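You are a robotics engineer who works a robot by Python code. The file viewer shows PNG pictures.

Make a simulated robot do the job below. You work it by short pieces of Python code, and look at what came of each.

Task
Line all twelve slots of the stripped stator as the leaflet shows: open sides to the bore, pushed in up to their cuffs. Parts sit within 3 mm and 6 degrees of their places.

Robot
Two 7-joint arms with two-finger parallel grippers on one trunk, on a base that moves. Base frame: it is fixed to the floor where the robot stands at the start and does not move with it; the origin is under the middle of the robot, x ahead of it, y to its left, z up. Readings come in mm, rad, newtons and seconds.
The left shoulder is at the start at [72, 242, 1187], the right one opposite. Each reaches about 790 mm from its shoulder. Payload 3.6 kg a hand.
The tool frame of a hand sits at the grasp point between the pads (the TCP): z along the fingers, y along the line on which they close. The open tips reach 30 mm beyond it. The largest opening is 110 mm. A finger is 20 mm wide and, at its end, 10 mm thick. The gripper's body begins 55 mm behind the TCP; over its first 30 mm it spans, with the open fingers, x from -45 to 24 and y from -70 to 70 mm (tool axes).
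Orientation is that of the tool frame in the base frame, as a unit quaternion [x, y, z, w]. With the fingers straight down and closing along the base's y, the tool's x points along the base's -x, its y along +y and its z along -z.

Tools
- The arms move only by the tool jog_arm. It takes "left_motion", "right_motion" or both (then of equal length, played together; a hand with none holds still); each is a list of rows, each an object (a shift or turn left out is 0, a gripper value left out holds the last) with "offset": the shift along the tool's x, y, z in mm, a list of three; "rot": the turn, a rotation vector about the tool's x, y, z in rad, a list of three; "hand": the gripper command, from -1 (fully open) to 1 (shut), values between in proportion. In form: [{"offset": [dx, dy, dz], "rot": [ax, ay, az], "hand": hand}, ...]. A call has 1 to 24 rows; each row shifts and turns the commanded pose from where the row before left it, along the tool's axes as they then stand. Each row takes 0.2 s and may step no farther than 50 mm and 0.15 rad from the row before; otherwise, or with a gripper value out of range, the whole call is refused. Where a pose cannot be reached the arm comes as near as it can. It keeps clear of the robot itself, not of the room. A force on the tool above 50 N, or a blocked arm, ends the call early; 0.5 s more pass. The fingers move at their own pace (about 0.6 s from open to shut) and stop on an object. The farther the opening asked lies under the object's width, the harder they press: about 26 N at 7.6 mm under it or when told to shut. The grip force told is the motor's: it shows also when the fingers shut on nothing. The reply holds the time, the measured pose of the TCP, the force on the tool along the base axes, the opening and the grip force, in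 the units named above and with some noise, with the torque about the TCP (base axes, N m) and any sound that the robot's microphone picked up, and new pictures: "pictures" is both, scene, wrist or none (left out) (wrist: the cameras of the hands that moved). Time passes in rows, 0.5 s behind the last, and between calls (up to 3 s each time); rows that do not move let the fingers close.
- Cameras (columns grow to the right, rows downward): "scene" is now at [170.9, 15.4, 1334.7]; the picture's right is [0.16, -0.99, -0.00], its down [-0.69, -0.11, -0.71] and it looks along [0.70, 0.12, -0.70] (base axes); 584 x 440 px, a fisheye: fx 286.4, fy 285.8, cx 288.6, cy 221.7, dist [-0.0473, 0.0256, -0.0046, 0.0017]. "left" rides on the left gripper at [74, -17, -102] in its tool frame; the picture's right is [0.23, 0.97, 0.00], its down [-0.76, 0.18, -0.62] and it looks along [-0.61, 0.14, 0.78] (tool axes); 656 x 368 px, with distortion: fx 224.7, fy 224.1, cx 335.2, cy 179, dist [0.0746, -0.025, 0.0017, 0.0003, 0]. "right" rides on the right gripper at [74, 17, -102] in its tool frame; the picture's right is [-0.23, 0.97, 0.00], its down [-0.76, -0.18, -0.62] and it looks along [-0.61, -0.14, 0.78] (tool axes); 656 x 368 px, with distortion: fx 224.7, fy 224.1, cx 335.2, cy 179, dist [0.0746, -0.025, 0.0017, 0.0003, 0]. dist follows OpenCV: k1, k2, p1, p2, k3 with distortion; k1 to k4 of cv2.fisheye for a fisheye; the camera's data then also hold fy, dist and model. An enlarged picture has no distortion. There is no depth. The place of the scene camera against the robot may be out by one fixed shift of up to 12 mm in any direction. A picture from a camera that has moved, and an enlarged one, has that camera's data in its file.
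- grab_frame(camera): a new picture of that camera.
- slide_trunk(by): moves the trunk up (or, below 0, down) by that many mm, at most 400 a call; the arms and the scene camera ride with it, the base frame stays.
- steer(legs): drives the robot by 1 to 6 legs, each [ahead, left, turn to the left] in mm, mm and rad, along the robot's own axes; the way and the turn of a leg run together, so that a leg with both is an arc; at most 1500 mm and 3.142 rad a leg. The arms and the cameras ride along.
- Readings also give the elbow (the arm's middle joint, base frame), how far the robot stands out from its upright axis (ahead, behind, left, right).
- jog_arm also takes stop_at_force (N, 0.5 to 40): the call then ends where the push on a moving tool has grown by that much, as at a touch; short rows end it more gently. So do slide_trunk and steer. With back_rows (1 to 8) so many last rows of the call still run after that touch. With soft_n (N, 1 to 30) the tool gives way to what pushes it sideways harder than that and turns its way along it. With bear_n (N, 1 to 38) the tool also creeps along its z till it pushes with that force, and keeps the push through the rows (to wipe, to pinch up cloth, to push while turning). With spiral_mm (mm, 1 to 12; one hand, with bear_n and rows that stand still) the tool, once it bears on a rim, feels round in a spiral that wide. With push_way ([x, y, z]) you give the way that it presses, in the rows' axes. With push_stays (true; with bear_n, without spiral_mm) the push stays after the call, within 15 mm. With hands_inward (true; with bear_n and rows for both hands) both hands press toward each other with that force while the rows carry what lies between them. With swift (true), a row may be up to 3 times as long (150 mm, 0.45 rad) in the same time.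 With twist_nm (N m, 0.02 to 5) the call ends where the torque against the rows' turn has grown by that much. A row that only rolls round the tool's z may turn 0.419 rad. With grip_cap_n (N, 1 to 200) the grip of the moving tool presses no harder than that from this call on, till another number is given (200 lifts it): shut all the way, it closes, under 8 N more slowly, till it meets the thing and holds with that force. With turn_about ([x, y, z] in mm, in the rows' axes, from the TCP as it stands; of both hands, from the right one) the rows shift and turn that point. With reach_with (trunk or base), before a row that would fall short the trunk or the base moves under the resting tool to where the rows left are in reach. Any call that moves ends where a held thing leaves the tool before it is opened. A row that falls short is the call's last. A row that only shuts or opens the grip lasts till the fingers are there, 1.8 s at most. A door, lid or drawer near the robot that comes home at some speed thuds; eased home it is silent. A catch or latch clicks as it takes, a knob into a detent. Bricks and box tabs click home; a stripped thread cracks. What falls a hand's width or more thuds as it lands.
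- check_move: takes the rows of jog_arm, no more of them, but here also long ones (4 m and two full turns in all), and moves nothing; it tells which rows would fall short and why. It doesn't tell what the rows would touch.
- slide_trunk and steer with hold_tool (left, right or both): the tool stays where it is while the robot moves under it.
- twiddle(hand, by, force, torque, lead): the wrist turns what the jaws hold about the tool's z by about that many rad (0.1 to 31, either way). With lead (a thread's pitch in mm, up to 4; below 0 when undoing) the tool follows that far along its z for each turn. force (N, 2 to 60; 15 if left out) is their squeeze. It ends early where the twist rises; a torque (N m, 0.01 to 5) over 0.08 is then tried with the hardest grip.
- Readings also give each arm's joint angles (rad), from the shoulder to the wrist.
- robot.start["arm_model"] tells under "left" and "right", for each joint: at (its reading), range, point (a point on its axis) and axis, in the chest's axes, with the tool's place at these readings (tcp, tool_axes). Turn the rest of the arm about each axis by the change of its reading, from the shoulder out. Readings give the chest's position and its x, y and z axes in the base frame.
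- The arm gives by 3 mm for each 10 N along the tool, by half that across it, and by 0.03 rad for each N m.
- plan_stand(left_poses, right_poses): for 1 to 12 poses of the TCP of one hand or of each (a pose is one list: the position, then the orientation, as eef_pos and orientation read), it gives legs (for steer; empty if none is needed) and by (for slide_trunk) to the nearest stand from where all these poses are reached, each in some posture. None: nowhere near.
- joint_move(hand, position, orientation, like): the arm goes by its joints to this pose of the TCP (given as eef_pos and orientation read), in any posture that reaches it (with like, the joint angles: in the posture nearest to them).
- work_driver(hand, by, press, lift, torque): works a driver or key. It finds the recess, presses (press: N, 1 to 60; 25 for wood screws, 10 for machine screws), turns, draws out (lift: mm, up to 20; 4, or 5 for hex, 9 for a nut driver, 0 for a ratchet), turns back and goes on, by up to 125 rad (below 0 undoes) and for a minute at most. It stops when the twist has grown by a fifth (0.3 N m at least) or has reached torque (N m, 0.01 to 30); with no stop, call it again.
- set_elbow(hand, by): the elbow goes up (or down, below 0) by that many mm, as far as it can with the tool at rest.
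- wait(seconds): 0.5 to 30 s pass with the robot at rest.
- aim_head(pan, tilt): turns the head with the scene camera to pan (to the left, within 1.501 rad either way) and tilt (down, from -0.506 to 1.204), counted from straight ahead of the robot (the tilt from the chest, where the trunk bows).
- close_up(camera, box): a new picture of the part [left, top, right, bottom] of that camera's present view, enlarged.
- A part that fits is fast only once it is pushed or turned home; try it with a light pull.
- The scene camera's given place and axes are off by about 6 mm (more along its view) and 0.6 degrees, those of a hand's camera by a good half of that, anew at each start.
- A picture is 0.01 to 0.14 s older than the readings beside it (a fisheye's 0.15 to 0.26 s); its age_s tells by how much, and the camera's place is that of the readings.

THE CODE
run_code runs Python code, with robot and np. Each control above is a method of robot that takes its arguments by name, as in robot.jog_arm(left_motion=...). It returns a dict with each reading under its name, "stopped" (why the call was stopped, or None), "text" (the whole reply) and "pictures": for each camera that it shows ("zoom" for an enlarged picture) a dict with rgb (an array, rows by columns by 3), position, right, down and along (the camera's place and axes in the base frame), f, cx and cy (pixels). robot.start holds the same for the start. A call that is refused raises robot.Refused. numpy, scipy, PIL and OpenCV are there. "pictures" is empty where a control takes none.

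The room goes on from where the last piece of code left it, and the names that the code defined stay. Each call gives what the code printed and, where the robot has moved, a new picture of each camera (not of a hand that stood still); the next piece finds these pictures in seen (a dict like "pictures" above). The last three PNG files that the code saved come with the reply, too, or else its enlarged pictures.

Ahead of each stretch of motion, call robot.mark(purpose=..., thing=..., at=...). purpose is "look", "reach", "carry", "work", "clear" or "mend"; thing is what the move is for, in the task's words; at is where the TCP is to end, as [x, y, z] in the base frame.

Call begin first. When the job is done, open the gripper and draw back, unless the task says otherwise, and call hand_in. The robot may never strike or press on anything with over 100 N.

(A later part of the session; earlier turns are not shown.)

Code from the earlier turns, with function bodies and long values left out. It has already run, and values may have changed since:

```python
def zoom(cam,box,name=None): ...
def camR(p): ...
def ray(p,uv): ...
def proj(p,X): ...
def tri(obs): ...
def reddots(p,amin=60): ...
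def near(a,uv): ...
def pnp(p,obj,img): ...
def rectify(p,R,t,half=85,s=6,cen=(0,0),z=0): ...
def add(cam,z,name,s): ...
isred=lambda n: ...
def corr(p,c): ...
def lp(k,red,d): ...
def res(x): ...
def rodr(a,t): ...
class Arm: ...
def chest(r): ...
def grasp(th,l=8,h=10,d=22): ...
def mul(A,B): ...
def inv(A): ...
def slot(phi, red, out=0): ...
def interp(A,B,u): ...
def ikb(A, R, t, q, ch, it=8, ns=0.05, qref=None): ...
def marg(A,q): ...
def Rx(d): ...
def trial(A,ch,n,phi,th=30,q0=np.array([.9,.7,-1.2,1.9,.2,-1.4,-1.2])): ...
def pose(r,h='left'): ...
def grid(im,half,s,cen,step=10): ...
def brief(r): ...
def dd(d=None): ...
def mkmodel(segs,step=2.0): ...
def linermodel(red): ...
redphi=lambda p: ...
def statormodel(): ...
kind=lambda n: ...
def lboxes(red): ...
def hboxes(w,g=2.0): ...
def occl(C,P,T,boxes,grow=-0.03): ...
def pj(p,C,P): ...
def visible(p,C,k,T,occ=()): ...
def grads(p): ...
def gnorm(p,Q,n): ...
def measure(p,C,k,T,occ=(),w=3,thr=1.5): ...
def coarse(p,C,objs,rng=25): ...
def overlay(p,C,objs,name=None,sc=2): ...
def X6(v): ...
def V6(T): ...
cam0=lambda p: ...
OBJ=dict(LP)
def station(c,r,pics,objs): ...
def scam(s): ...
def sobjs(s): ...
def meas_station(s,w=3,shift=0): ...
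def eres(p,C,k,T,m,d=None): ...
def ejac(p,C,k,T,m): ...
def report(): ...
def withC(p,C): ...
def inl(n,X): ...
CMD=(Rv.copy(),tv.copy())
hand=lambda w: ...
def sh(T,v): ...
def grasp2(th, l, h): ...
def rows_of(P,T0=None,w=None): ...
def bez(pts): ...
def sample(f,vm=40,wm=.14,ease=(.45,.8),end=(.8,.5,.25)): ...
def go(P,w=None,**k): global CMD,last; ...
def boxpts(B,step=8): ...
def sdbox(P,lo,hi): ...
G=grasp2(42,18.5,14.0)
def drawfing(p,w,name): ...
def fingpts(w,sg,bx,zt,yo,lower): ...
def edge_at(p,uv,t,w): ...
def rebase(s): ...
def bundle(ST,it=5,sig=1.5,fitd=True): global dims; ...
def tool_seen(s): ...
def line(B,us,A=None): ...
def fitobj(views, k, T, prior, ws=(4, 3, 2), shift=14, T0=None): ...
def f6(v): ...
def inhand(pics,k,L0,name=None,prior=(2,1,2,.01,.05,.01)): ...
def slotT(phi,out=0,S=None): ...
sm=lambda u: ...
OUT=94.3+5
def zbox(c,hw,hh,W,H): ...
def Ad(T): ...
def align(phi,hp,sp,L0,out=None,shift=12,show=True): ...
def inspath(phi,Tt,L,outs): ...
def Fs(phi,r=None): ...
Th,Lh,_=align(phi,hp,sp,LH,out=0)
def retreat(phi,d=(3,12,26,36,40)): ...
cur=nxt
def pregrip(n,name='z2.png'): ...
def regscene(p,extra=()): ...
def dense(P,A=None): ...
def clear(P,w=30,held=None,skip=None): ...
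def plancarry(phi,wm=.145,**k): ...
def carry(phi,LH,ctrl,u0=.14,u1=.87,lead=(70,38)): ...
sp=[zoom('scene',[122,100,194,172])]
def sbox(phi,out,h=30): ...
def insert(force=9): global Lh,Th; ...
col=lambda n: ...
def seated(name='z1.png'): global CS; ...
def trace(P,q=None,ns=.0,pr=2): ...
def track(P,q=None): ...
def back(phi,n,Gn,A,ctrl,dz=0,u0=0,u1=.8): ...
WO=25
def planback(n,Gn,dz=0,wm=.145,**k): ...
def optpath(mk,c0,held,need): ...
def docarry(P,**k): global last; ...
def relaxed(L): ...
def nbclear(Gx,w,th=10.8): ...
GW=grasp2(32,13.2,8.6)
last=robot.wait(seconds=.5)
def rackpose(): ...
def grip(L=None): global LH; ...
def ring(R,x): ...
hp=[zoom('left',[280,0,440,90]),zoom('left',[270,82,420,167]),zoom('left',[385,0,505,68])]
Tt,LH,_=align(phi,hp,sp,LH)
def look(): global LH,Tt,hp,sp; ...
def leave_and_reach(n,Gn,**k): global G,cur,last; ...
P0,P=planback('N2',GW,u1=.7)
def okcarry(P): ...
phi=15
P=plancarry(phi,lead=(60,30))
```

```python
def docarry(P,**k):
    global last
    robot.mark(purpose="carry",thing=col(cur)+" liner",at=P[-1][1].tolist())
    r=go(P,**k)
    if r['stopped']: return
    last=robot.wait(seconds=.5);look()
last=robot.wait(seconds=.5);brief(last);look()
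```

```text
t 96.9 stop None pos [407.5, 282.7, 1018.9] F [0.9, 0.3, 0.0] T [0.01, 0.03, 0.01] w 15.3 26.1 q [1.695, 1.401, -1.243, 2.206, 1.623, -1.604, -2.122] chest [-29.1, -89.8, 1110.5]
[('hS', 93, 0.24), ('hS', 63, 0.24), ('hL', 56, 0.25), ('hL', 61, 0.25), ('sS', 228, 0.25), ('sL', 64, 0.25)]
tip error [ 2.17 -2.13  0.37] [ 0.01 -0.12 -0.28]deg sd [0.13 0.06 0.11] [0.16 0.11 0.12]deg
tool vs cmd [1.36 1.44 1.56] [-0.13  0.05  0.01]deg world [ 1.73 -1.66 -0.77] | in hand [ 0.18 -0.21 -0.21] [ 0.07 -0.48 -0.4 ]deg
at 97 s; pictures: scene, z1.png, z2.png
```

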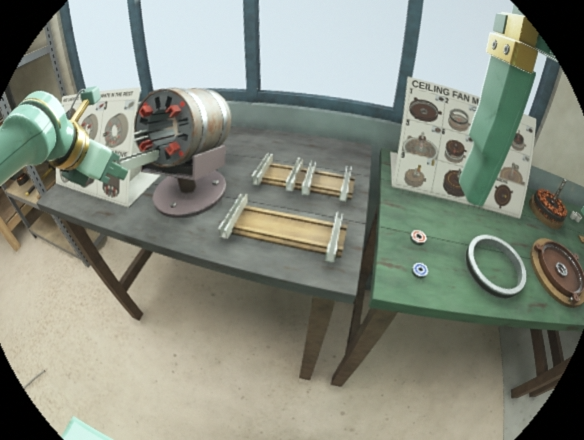

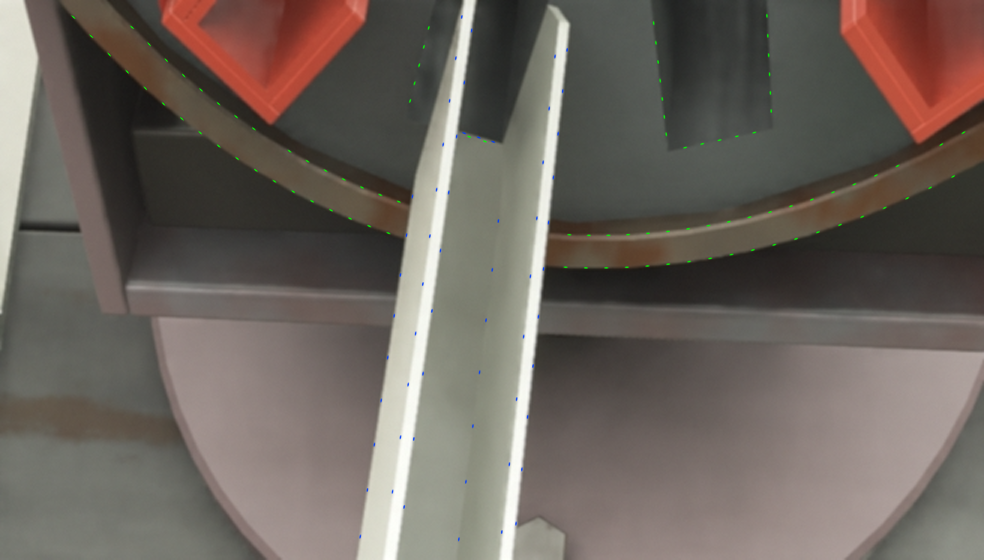

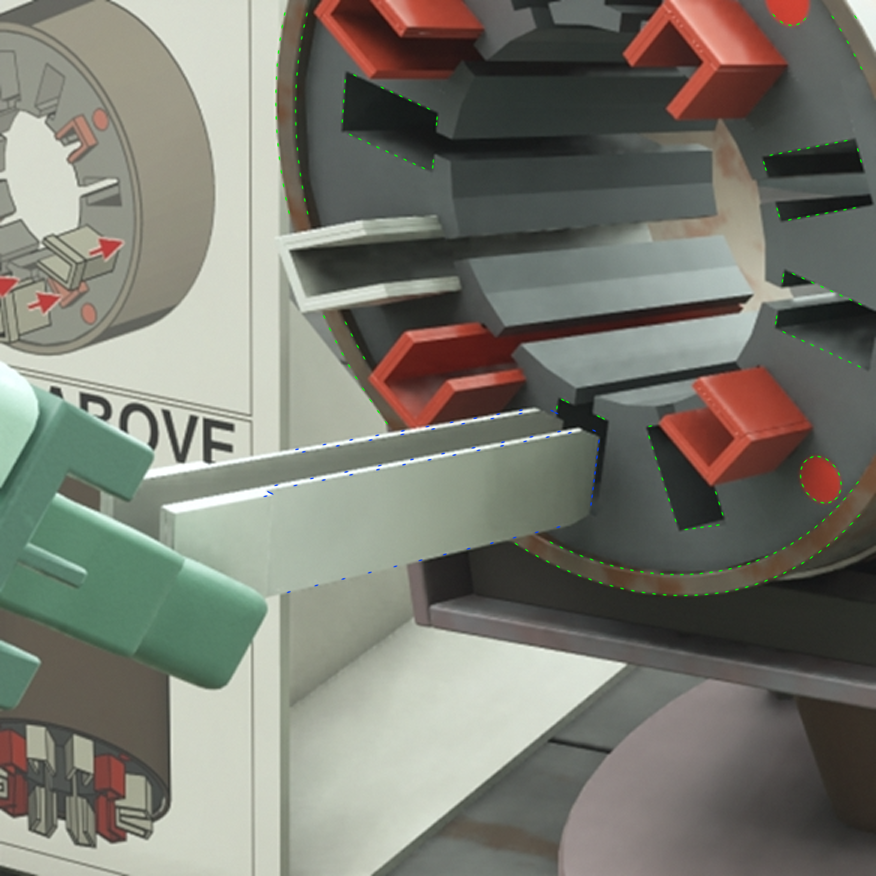

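```python
def insert(force=9):
    global Th,Lh
    o=-V6(mul(inv(slotT(phi)),mul(Tt,LH)))[0]
    P=inspath(phi,Tt,LH,[(o+95.5)/2,94.8,92,88,80,65,50,35,20,10,5,2,0,-1.3,-1.3,-1.3])
    robot.mark(purpose="work",thing=("red" if redphi(phi) else "white")+" liner into its slot",at=P[-1][1].tolist())
    r=go(P,stop_at_force=force,pictures='none');print('slot-frame force',Fs(phi),None if 'left_mean force' not in r else (np.array(r['left_mean force'])@slotT(phi)[0]).round(1))
    if r['stopped']: print(r['text'][:500]);return
    hp=[zoom('left',[265,85,425,175]),zoom('left',[170,10,350,115]),zoom('left',[400,35,590,145])];sp=[zoom('scene',sbox(phi,8))]
    Th,Lh,_=align(phi,hp,sp,LH,out=0)
insert()
BS=np.array([1,-1.2,-.3])
def carry(phi,LH,ctrl,u0=.14,u1=.87,lead=(60,30)):
    A=CMD;La=mul(A,LH);B=mul(slotT(phi,OUT),inv(LH));B=(B[0],B[1]-BS);ax=OBJ['S'][0][:,0]
    b=bez([A[1],A[1]+[0,0,35],A[1]+[-15,2,75]]+ctrl+[B[1]-lead[0]*ax,B[1]-lead[1]*ax,B[1]])
    return lambda u:(interp(La,OBJ['S'],sm((u-.2)/.7))[0]@Rx(phi*sm((u-u0)/(u1-u0)))@LH[0].T,b(u))
```

```text
t 102.2 stop None pos [497.0, 274.1, 984.9] F [-2.7, -0.1, -3.4] T [-0.02, 0.12, -0.03] w 15.3 25.8 q [1.662, 1.15, -1.314, 1.871, 1.477, -1.492, -2.224] chest [-29.4, -89.8, 1111.2]
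   err [-0.5  1.1  0.2] [-3.1 -2.4 -4.6] []
slot-frame force (array([-1.3, -1.4, -3.9]), array([-0.02,  0.1 , -0.07])) [-2.1 -2.  -3.5]
[('hS', 54, 0.25), ('hS', 27, 0.32), ('hS', 89, 0.23), ('hL', 48, 0.24), ('hL', 8, 0.25), ('sS', 123, 0.28)]
tip error [-0.18  0.53 -0.35] [-0.06  0.37  0.01]deg sd [0.17 0.38 0.6 ] [0.2  0.26 0.2 ]deg
tool vs cmd [0.91 0.94 0.06] [-0.1  -0.08 -0.06]deg world [ 0.55 -1.16  0.26] | in hand [ 0.16 -0.22 -0.2 ] [ 0.05 -0.25 -0.46]deg
at 102 s; pictures: scene, left, z1.png, z2.png
```

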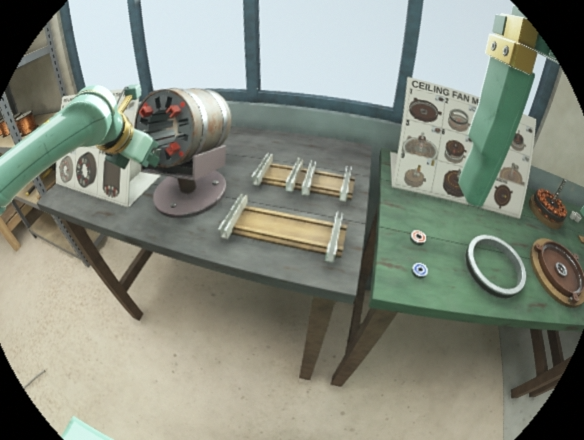

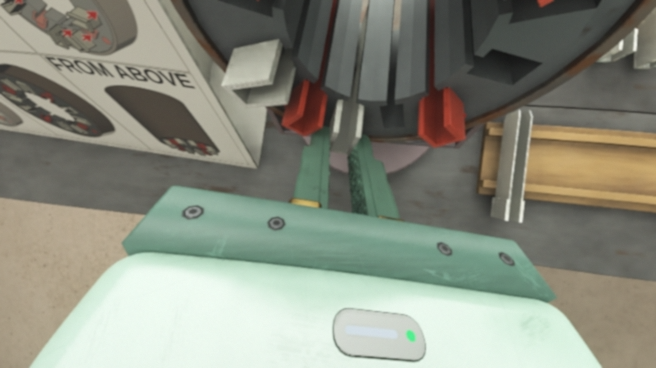

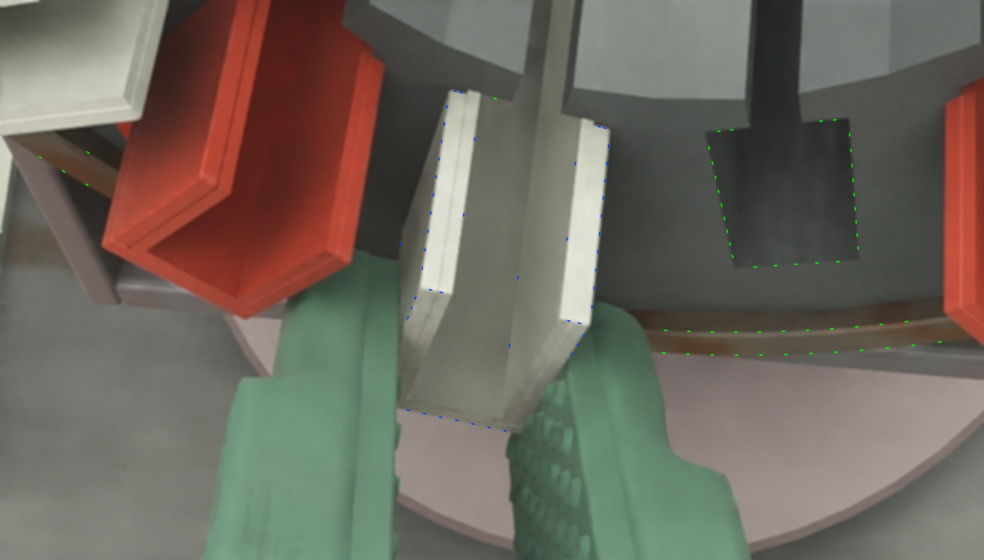

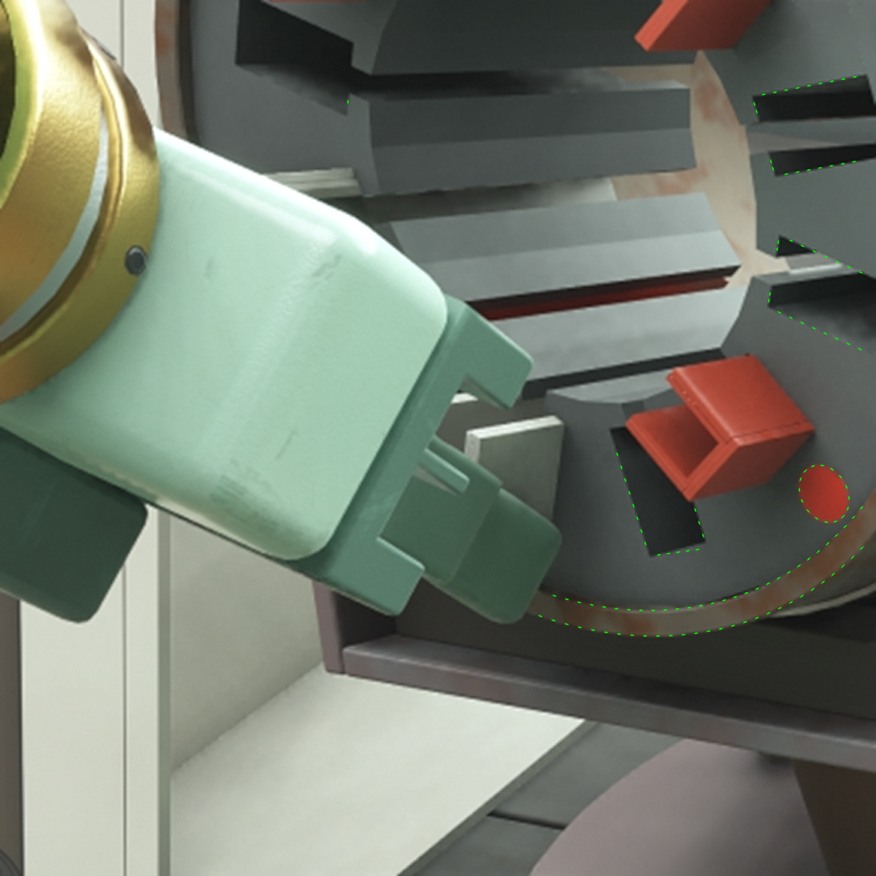

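```python
def retreat(phi,d=(3,12,26,36,40)):
    global REL
    R=slotT(phi)[0];F=np.array(last.get('left_mean force',[0,0,0]))@R;F[0]=0;REL=(CMD[0],CMD[1]+R@(.15*F))
    return [(CMD[0],REL[1]+R@[-x,0,-min(.15*x,1.8)]) for x in d]
def leave_and_reach(n,Gn,**k):
    global cur,G,last
    robot.mark(purpose="clear",thing=col(cur)+" liner",at=P0[-1][1].tolist())
    r=go([REL,REL]+P0,w=[0]+[18.9]*4+[WO]*2)
    if r['stopped']: return
    cur=n;G=Gn;robot.mark(purpose="reach",thing=col(n)+" liner",at=P[-1][1].tolist())
    r=go(P+[P[-1]] if len(P)<24 else P,w=WO,**k)
    if r['stopped']: return
    if len(P)==24: last=robot.wait(seconds=.5)
    seated();return pregrip(n)
BIAS=np.array([0.6,-.8,0.4])
P0,P=planback('N0',GW,u1=.7)
L=leave_and_reach('N0',GW)
```

```text
10 {'stator': 45.0, 'cradle': 55.7, 'table': 43.9, 'leaf': 69.7, 'liners': 12.4, 'rack': 45.1, 'cuffs': 29.2} 
 {'stator': 124.5, 'cradle': 90.7, 'table': 2.9, 'leaf': 223.7, 'liners': 4.4, 'rack': 12.5, 'cuffs': 125.2} (array([ 1.23,  0.95, -1.51,  2.21,  0.44, -1.38, -1.29]), 'margin 0.16 err 0.0 step 0.29')
[[452, 265, 994], [448, 236, 984], [441, 199, 971], [432, 165, 956], [421, 133, 935], [415, 113, 903], [420, 108, 876], [425, 108, 860], [428, 107, 851], [429, 107, 849]]
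every row is in reach
t 103.9 stop None pos [459.3, 279.6, 997.9] F [0.2, -0.2, -0.6] T [0.0, -0.01, 0.03] w 25.1 0.2 q [1.674, 1.255, -1.297, 2.016, 1.525, -1.538, -2.175] chest [-29.4, -89.8, 1111.2]
   err [ 0.4 -0.3 -0.6] [-1.7 -1.9 -1.8] []
t 106.3 stop None pos [429.6, 105.4, 848.7] F [-0.8, -0.7, -0.2] T [-0.02, -0.01, -0.03] w 25.1 0.0 q [1.218, 0.951, -1.496, 2.217, 0.445, -1.391, -1.293] chest [-29.3, -89.9, 1111.2]
   err [0.6 1.7 0.7] [ 5.5 -0.6  0.9] []
stator fit 502 0.25 cuff gaps {-45: (0.3, 58, 0.23), 45: (0.1, 65, 0.21), -135: (0.1, 60, 0.22), -225: (-0.1, 63, 0.23), 75: (-0.6, 70, 0.22), 15: (0.2, 75, 0.22)}
liner vs plan [-0.34  0.14 -0.83] [-0.2  -0.12 -0.18]deg 150 0.24 sd [0.16 0.05 0.22] [0.09 0.08 0.03]deg
at 106 s; pictures: scene, left, z1.png, z2.png
```

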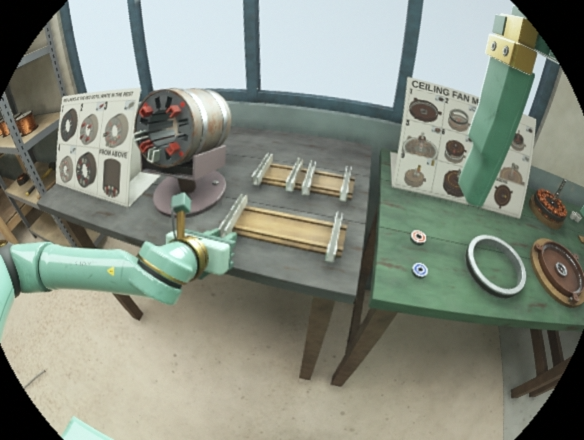

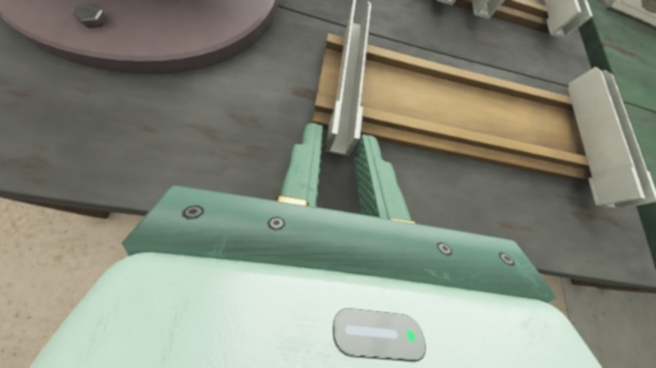

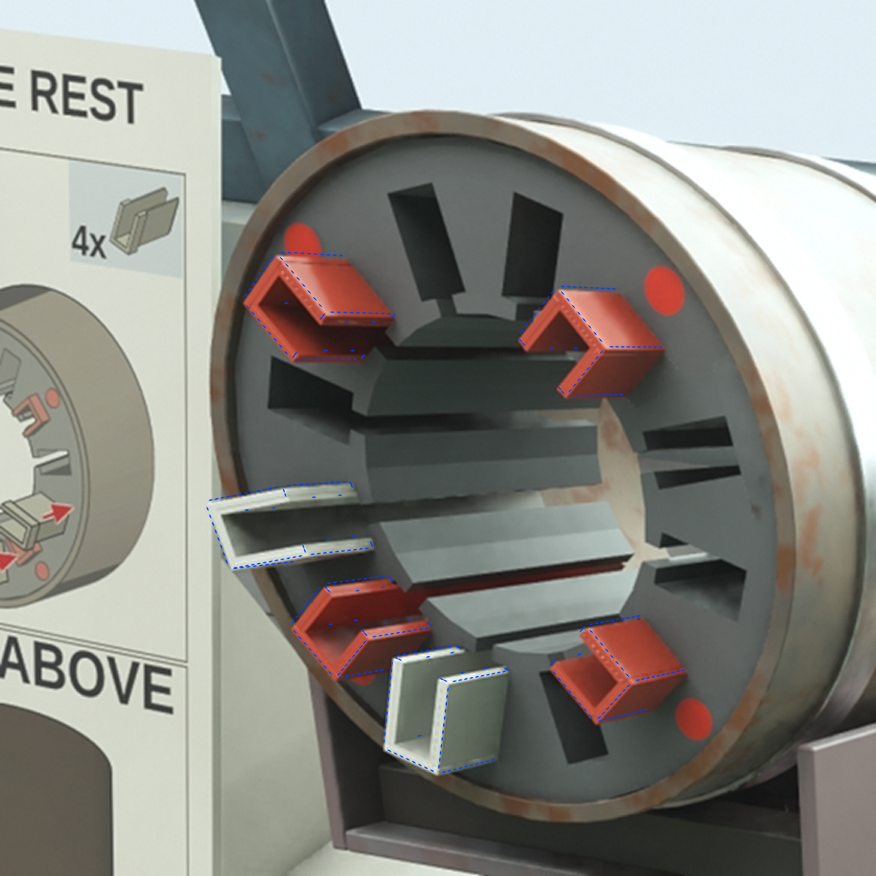

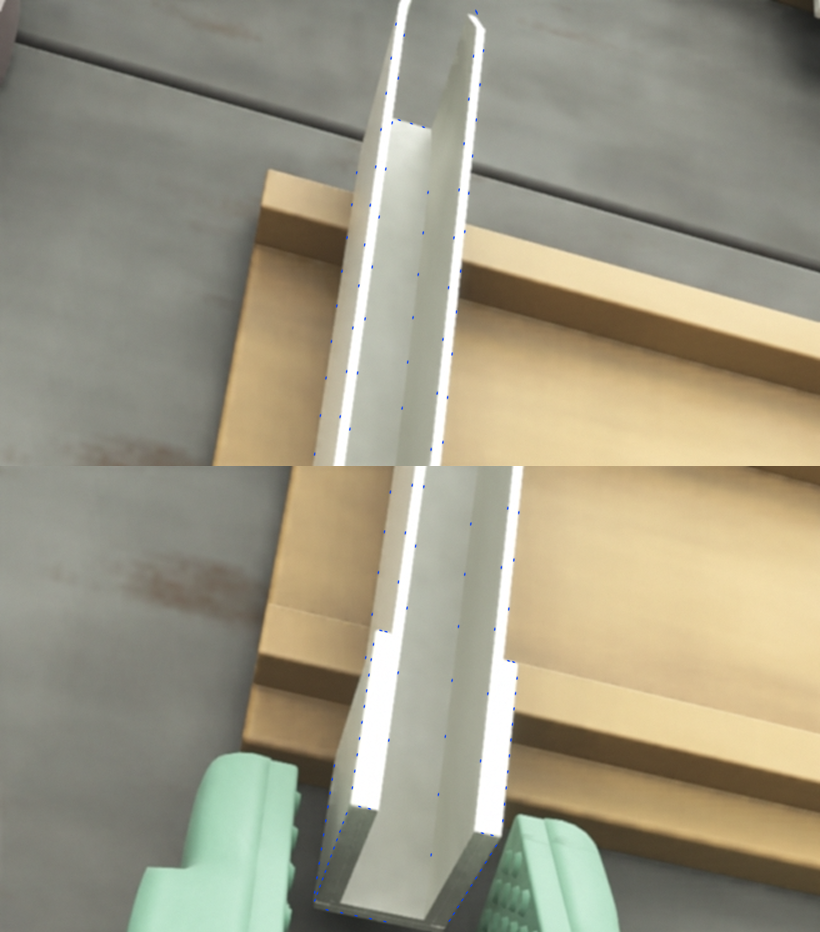

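```python
grip(L);phi=-15
P=plancarry(phi,lead=(65,35))
if okcarry(P): docarry(P)
```

```text
t 106.9 stop None pos [427.7, 106.6, 848.2] F [-0.5, -0.1, -0.5] T [-0.01, 0.0, 0.03] w 15.5 26.4 q [1.216, 0.955, -1.497, 2.218, 0.442, -1.389, -1.292] chest [-29.3, -89.9, 1111.2]
   err [ 0.   1.2 -0.9] [ 3.8 -0.5 -0.1] []
liner vs plan [ 0.44 -0.31  0.1 ] [-0.24 -0.18 -0.13]deg 127 0.25 sd [0.21 0.07 0.27] [0.1  0.09 0.04]deg
finger-neighbour room [2.39, 0.9]
11 {'stator': 20.8, 'cradle': 38.1, 'table': 36.2, 'leaf': 136.7, 'liners': 64.6, 'rack': 31.3, 'cuffs': 19.5} 8.2 (array([ 1.65,  1.46, -1.21,  2.16,  1.78, -1.33, -1.96]), 'margin 0.08 err 0.0 step 0.23')
[[428, 108, 866], [430, 108, 898], [430, 112, 939], [422, 123, 977], [405, 141, 1009], [384, 167, 1033], [365, 200, 1045], [360, 239, 1042], [377, 257, 1029], [393, 259, 1022], [401, 258, 1019]]
every row is in reach
t 109.5 stop None pos [400.5, 256.9, 1019.0] F [0.4, -0.3, 0.9] T [0.01, 0.02, 0.03] w 15.4 26.2 q [1.63, 1.454, -1.182, 2.161, 1.789, -1.335, -1.957] chest [-28.7, -91.0, 1111.5]
   err [-0.4  0.9  0.2] [ 1.7 -4.7 -0.7] []
[('hS', 55, 0.22), ('hS', 39, 0.25), ('hL', 57, 0.24), ('hL', 54, 0.24), ('sS', 277, 0.25), ('sL', 78, 0.61)]
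tip error [-0.02 -0.11 -0.02] [-0.21  0.36 -0.21]deg sd [0.18 0.09 0.1 ] [0.17 0.1  0.15]deg
tool vs cmd [1.11 0.69 0.67] [-0.19 -0.17 -0.15]deg world [ 1.28 -0.66  0.3 ] | in hand [ 0.39 -0.32  0.09] [-0.23  0.11 -0.07]deg
at 110 s; pictures: scene, left, z1.png, z2.png
```

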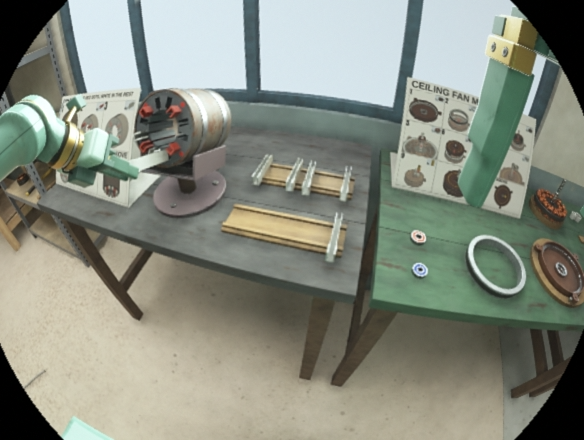

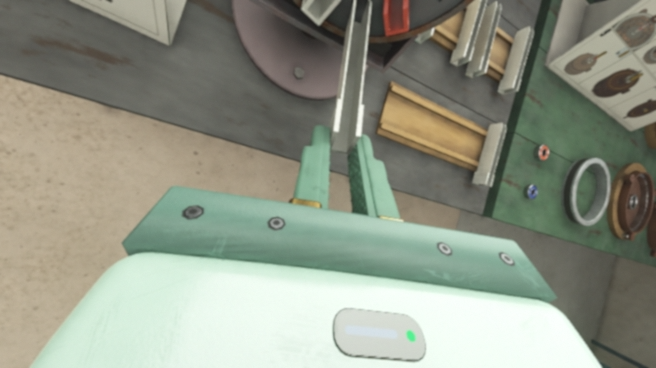

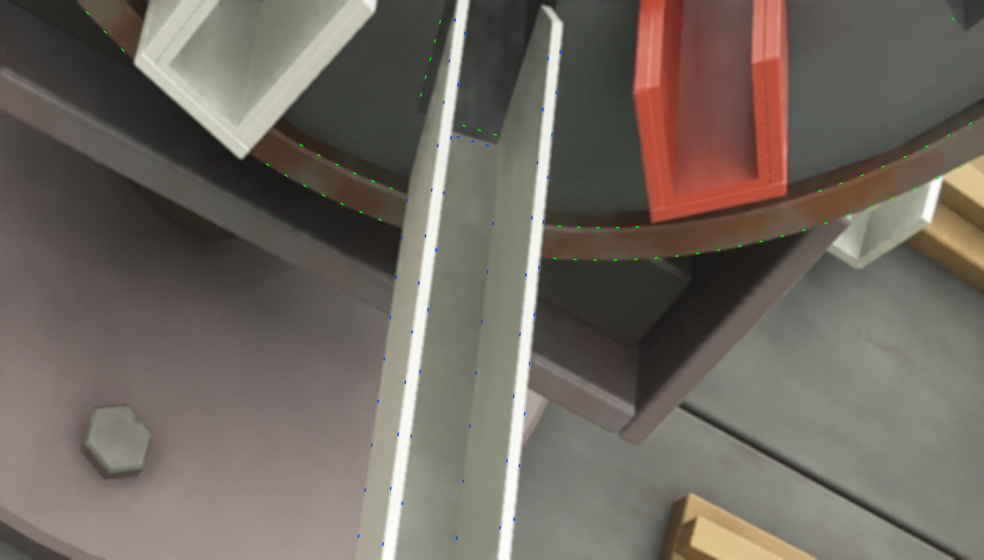

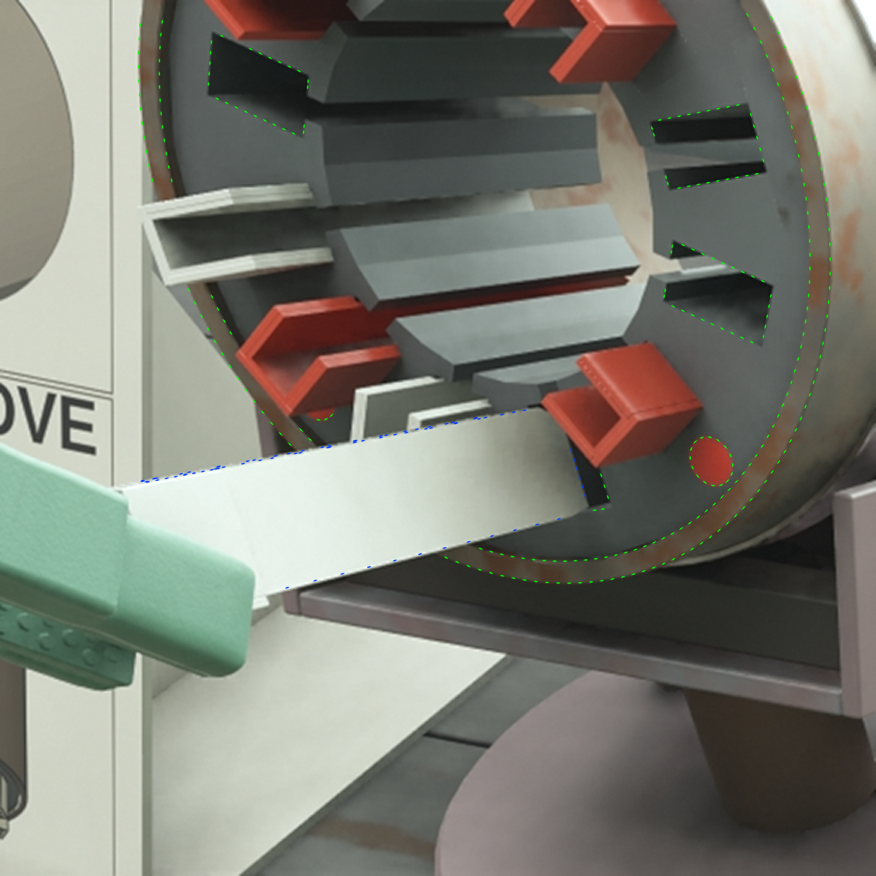

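```python
insert()
```

```text
t 115.3 stop None pos [494.0, 248.6, 984.3] F [-2.8, -0.9, 1.3] T [-0.01, 0.05, 0.0] w 15.4 26.3 q [1.614, 1.189, -1.264, 1.834, 1.663, -1.25, -2.061] chest [-29.2, -89.4, 1110.4]
   err [ 0.  -1.6 -0.7] [-6.7 -0.5  0.5] []
slot-frame force (array([-3. , -1.2, -0. ]), array([-0.01,  0.05,  0.01])) [-3.2 -0.6 -1. ]
[('hS', 14, 0.21), ('hS', 14, 0.22), ('hS', 105, 0.23), ('hL', 43, 0.19), ('hL', 6, 0.13), ('sS', 166, 0.48)]
tip error [ 0.49  0.19 -0.3 ] [ 0.23  0.03 -0.  ]deg sd [0.21 0.39 0.71] [0.22 0.28 0.2 ]deg
tool vs cmd [ 0.62  0.42 -0.17] [-0.17 -0.07  0.02]deg world [ 0.38 -0.29  0.6 ] | in hand [ 0.53 -0.37 -0.22] [-0.15  0.24 -0.01]deg
at 115 s; pictures: scene, left, z1.png, z2.png
```

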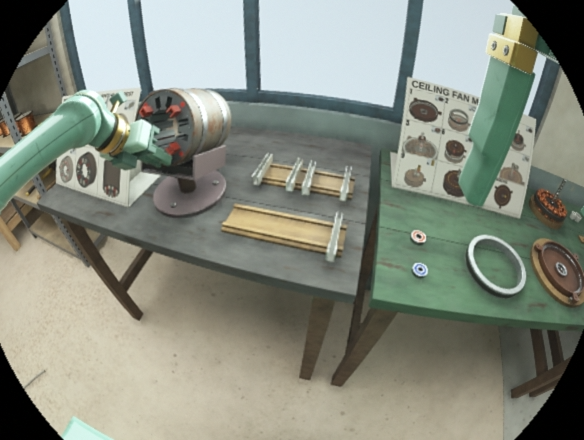

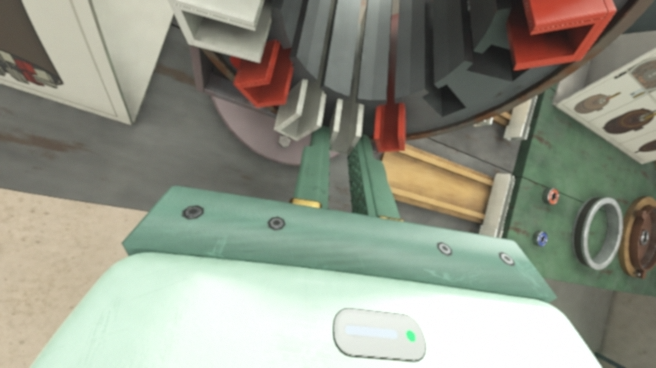

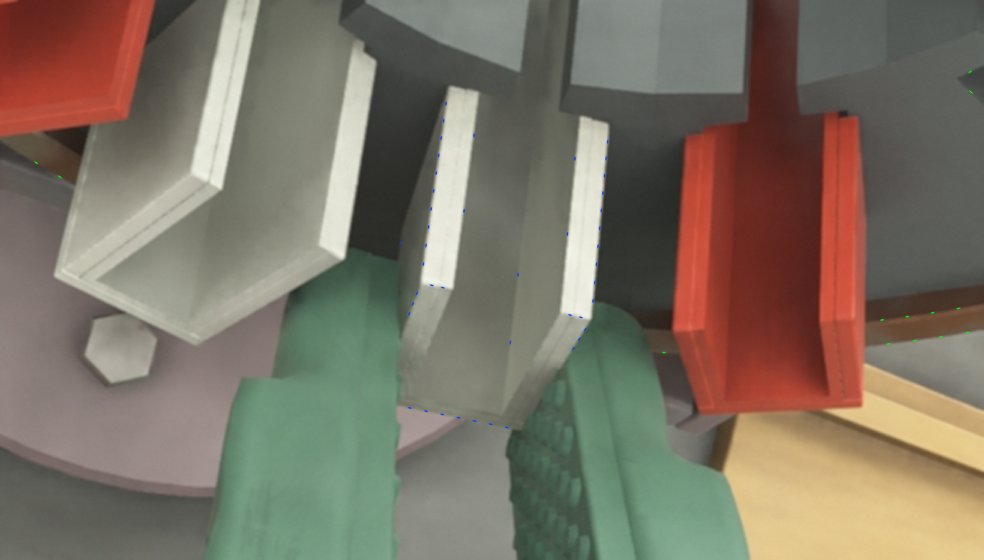

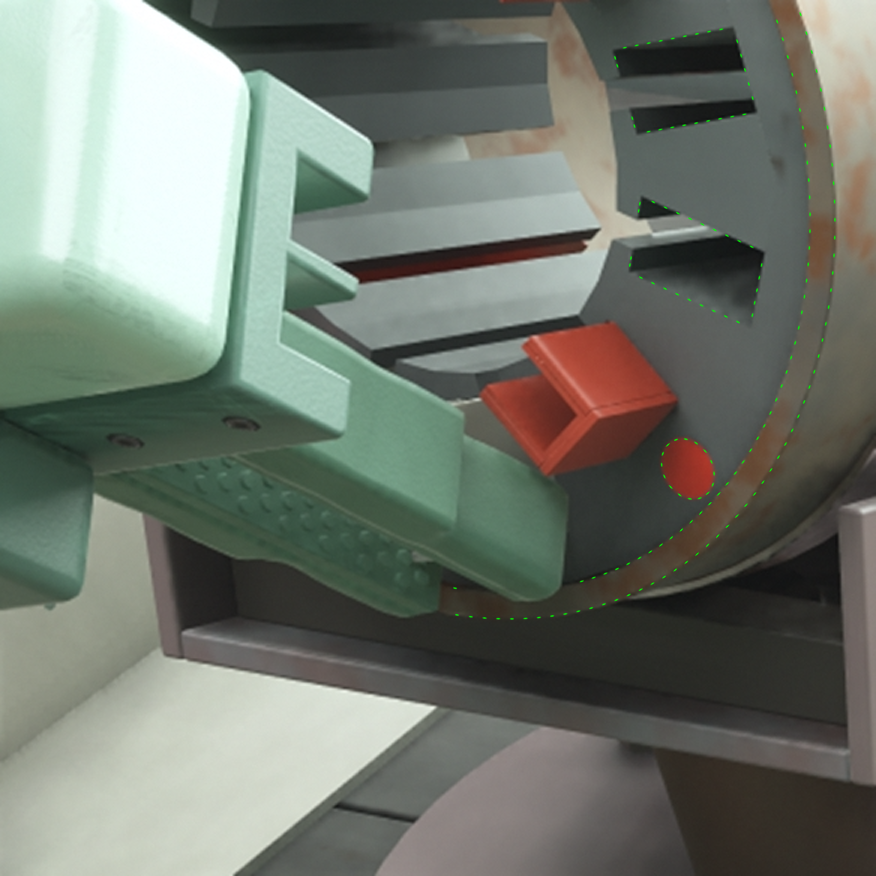

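```python
def okback(n):
    Dn=[(a,b+BIAS) for a,b in dense(P,P0[-1])];a=clear(Dn[:-7],WO);b=clear(Dn[-7:],WO)
    Q=P if len(P)<23 else P[::-2][::-1]
    return min(a.values())>8 and min(b.values())>2.4 and len(P)<=24 and robot.check_move(left_motion=rows_of(P0[-1:]+Q))['text'].startswith('every')
BIAS=np.array([0.6,-1.0,0.4])
P0,P=planback('N5',GW,u1=.7)
if okback('N5'): L=leave_and_reach('N5',GW)
```

```text
14 {'stator': 47.7, 'cradle': 59.7, 'table': 46.8, 'leaf': 78.2, 'liners': 14.2, 'rack': 47.4, 'cuffs': 29.8} 
 {'stator': 269.2, 'cradle': 250.6, 'table': 2.9, 'leaf': 429.1, 'liners': 4.2, 'rack': 12.7, 'cuffs': 287.1} (array([ 1.52,  0.23, -1.84,  1.97,  0.81, -1.92, -0.72]), 'margin 0.26 err 0.0 step 0.17')
[[450, 235, 1003], [446, 203, 1011], [442, 161, 1015], [436, 119, 1015], [429, 78, 1010], [422, 38, 1000], [414, -1, 986], [405, -37, 967], [397, -69, 941], [393, -93, 907], [396, -100, 879], [401, -101, 860], [404, -101, 852], [406, -101, 849]]
every row is in reach
t 117.1 stop None pos [457.0, 250.1, 996.2] F [-0.1, 0.7, -0.6] T [0.01, -0.01, -0.01] w 25.4 0.1 q [1.62, 1.297, -1.244, 1.981, 1.689, -1.274, -2.005] chest [-28.8, -89.3, 1110.3]
   err [0.6 0.4 0.4] [-6.7  1.3  0.7] []
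t 120.6 stop None pos [407.5, -100.7, 848.6] F [0.3, -0.5, 0.3] T [0.02, 0.01, 0.01] w 25.4 0.1 q [1.506, 0.232, -1.827, 1.969, 0.803, -1.932, -0.724] chest [-28.8, -89.5, 1110.6]
   err [ 0.9 -0.7  1.5] [ 3.2  2.5 -3.3] []
stator fit 486 0.26 cuff gaps {-45: (0.2, 58, 0.21), 45: (0.0, 65, 0.23), -135: (0.1, 60, 0.22), -225: (-0.1, 62, 0.24), 75: (-0.7, 70, 0.19), 15: (0.5, 73, 0.21), -15: (0.5, 66, 0.31)}
liner vs plan [-0.72 -0.74 -0.63] [ 0.03 -0.04 -0.19]deg 149 0.25 sd [0.18 0.05 0.23] [0.09 0.08 0.03]deg
at 121 s; pictures: scene, left, z1.png, z2.png
```

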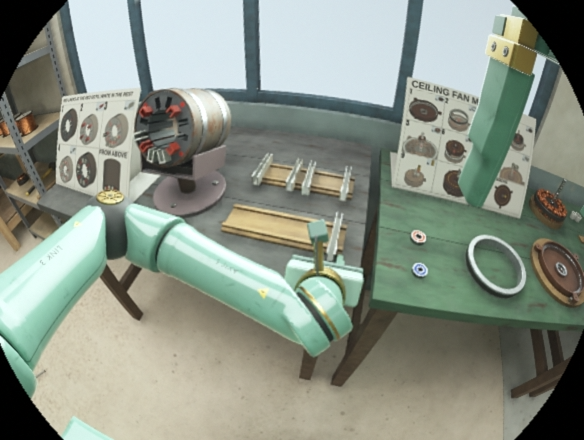

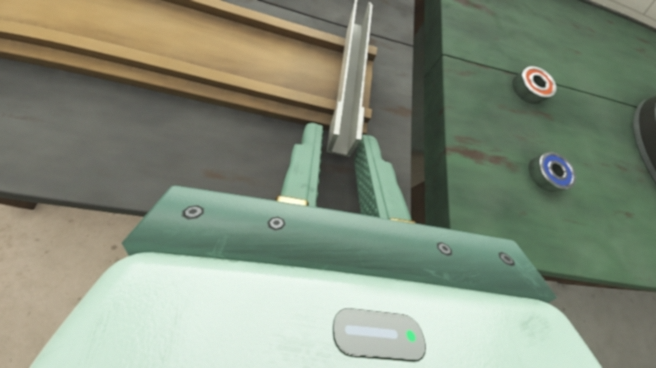

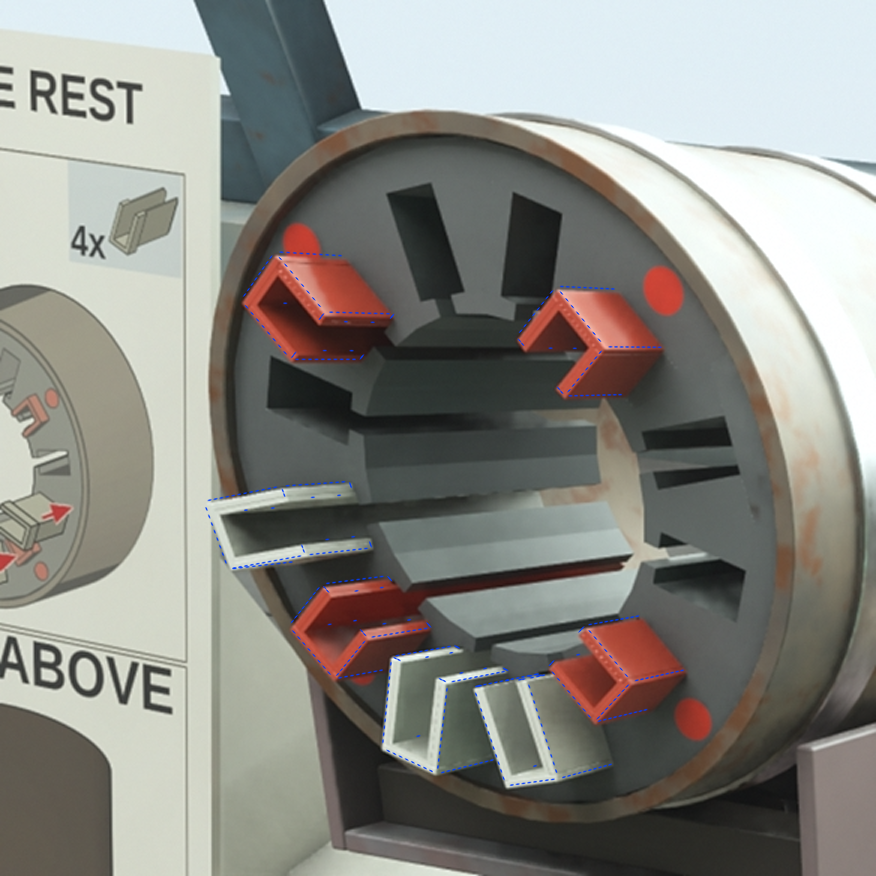

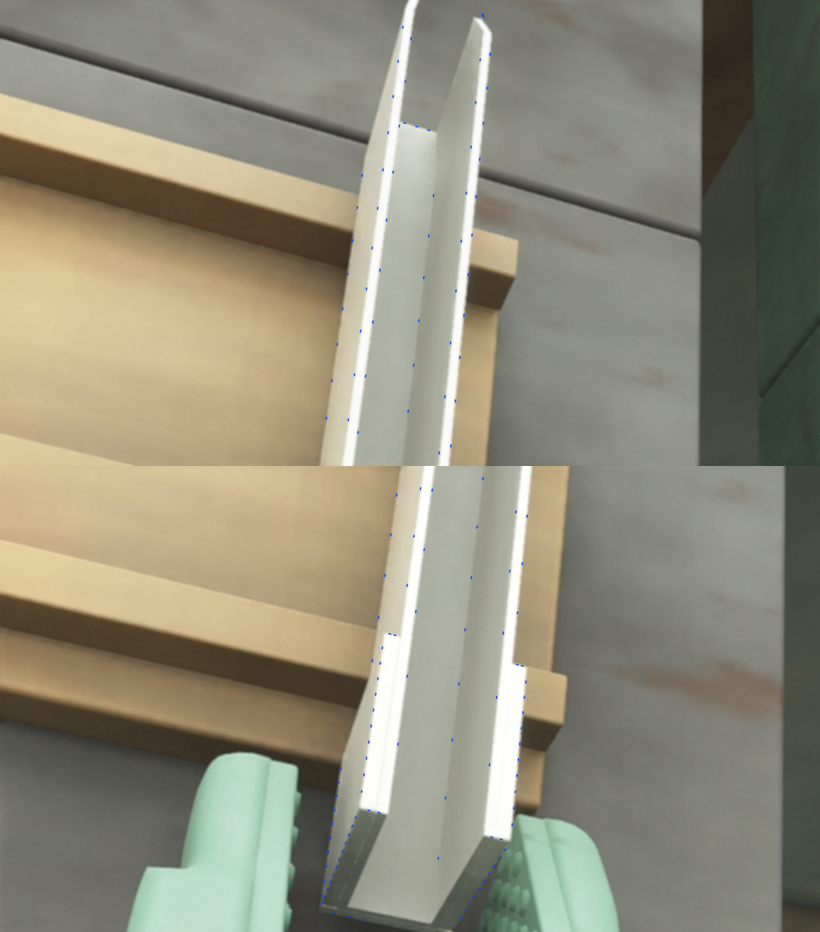

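```python
grip(L);phi=-75
P=plancarry(phi,u1=.8);ins=[mul(slotT(phi,o),inv(LH)) for o in (75,50,25,0)];trace(P+ins,pr=3);print(clear(ins[-1:],16),okcarry(P))
```

```text
t 121.3 stop None pos [407.0, -100.7, 847.0] F [-1.0, 0.0, 0.5] T [0.01, -0.01, -0.01] w 15.5 26.3 q [1.506, 0.236, -1.829, 1.972, 0.803, -1.934, -0.723] chest [-28.8, -89.6, 1110.6]
   err [ 0.2 -1.   2.2] [ 1.3  0.8 -4.4] []
liner vs plan [-0.11 -0.14  0.2 ] [ 0.04 -0.21 -1.13]deg 125 0.05 sd [0.2  0.06 0.26] [0.1  0.09 0.03]deg
finger-neighbour room [2.05, 0.56]
15 {'stator': 33.5, 'cradle': 54.6, 'table': 37.5, 'leaf': 123.2, 'liners': 66.3, 'rack': 33.0, 'cuffs': 25.4} 8.7 (array([ 1.58,  1.56, -1.26,  2.13,  2.02, -0.63, -1.69]), 'margin 0.08 err 0.0 step 0.29')
[[405, -101, 867], [406, -95, 900], [410, -78, 938], [410, -52, 971], [409, -23, 995], [405, 7, 1014], [400, 37, 1028], [394, 69, 1040], [388, 101, 1049], [382, 132, 1056], [376, 164, 1061], [373, 196, 1064], [384, 219, 1062], [402, 220, 1057], [410, 219, 1054]]
every row is in reach
0 [ 1.53  0.24 -1.79  2.    0.86 -1.97 -0.73] 0.0 [ 287.  198. 1019.] [244. -83. 967.]
3 [ 1.67  0.5  -1.57  2.24  1.03 -1.84 -0.79] 0.0 [ 276.  275. 1071.] [ 255.  -13. 1073.]
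6 [ 1.67  0.96 -1.35  2.41  1.12 -1.36 -0.91] 0.0 [ 192.  391. 1088.] [ 256.  111. 1128.]
9 [ 1.62  1.42 -1.23  2.41  1.38 -0.81 -1.17] 0.0 [  66.  456. 1103.] [ 246.  233. 1143.]
12 [ 1.59  1.64 -1.25  2.22  2.04 -0.63 -1.68] 0.0 [  -2.  465. 1114.] [ 253.  331. 1143.]
15 [ 1.57  1.48 -1.27  2.06  1.98 -0.62 -1.69] 0.0 [  47.  460. 1102.] [ 303.  327. 1126.]
18 [ 1.55  1.26 -1.28  1.8   1.99 -0.62 -1.79] 0.0 [ 111.  440. 1084.] [ 373.  319. 1101.]
{'stator': 4.5, 'cradle': 25.1, 'table': 163.3, 'leaf': 26.3, 'liners': 199.3, 'rack': 170.4, 'cuffs': 2.7} True
at 121 s; pictures: scene, left, 274_zoom.png, 275_zoom.png
```

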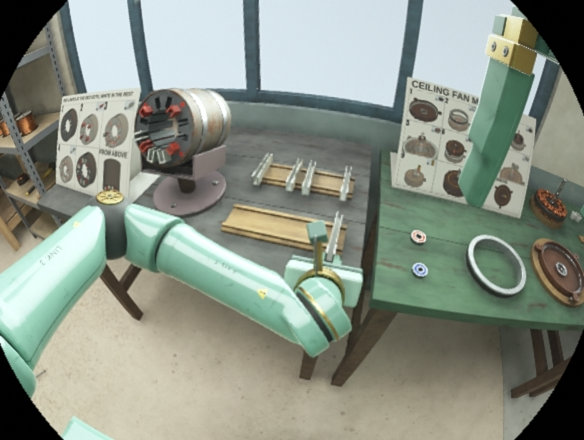

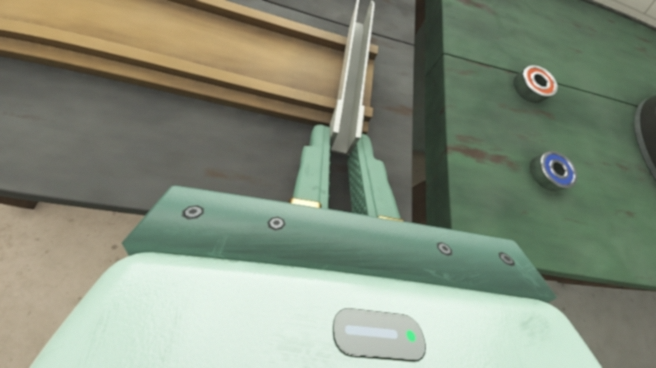

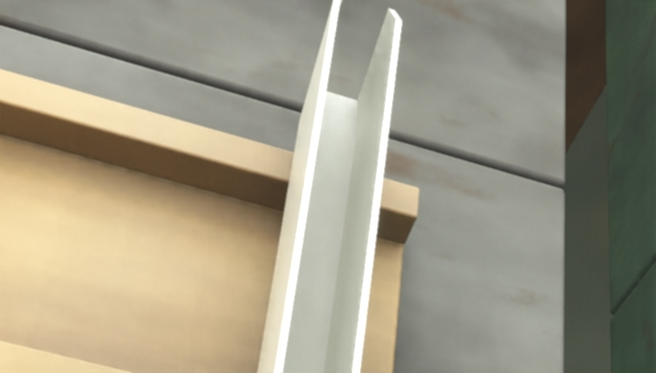

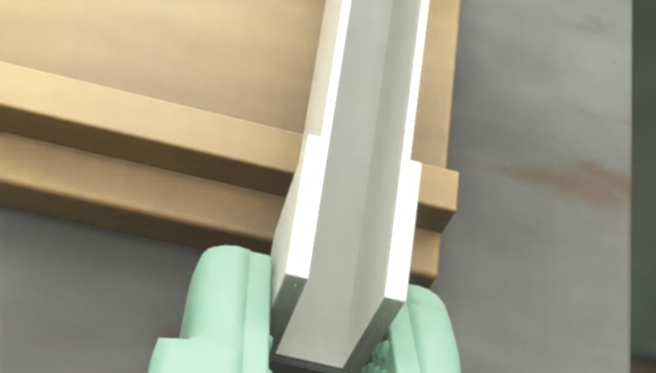

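```python
docarry(P)
```

```text
t 124.7 stop None pos [411.3, 218.8, 1053.2] F [0.4, 0.0, -0.5] T [0.04, 0.01, 0.0] w 15.5 25.9 q [1.541, 1.557, -1.216, 2.126, 2.039, -0.63, -1.714] chest [-28.1, -92.4, 1110.8]
   err [ 1.  -0.6  1.4] [-1.8 -3.4  0.7] []
[('hS', 90, 0.25), ('hS', 64, 0.25), ('hL', 58, 0.24), ('hL', 62, 0.26), ('sS', 320, 0.26), ('sL', 63, 0.25)]
tip error [0.85 0.76 1.52] [ 0.33  0.26 -0.06]deg sd [0.13 0.06 0.14] [0.13 0.1  0.08]deg
tool vs cmd [ 2.21 -0.59  0.9 ] [ 0.15 -0.03  0.16]deg world [ 1.89  1.3  -0.87] | in hand [-0.08 -0.24 -0.16] [ 0.16  0.12 -0.55]deg
at 125 s; pictures: scene, left, z1.png, z2.png
```

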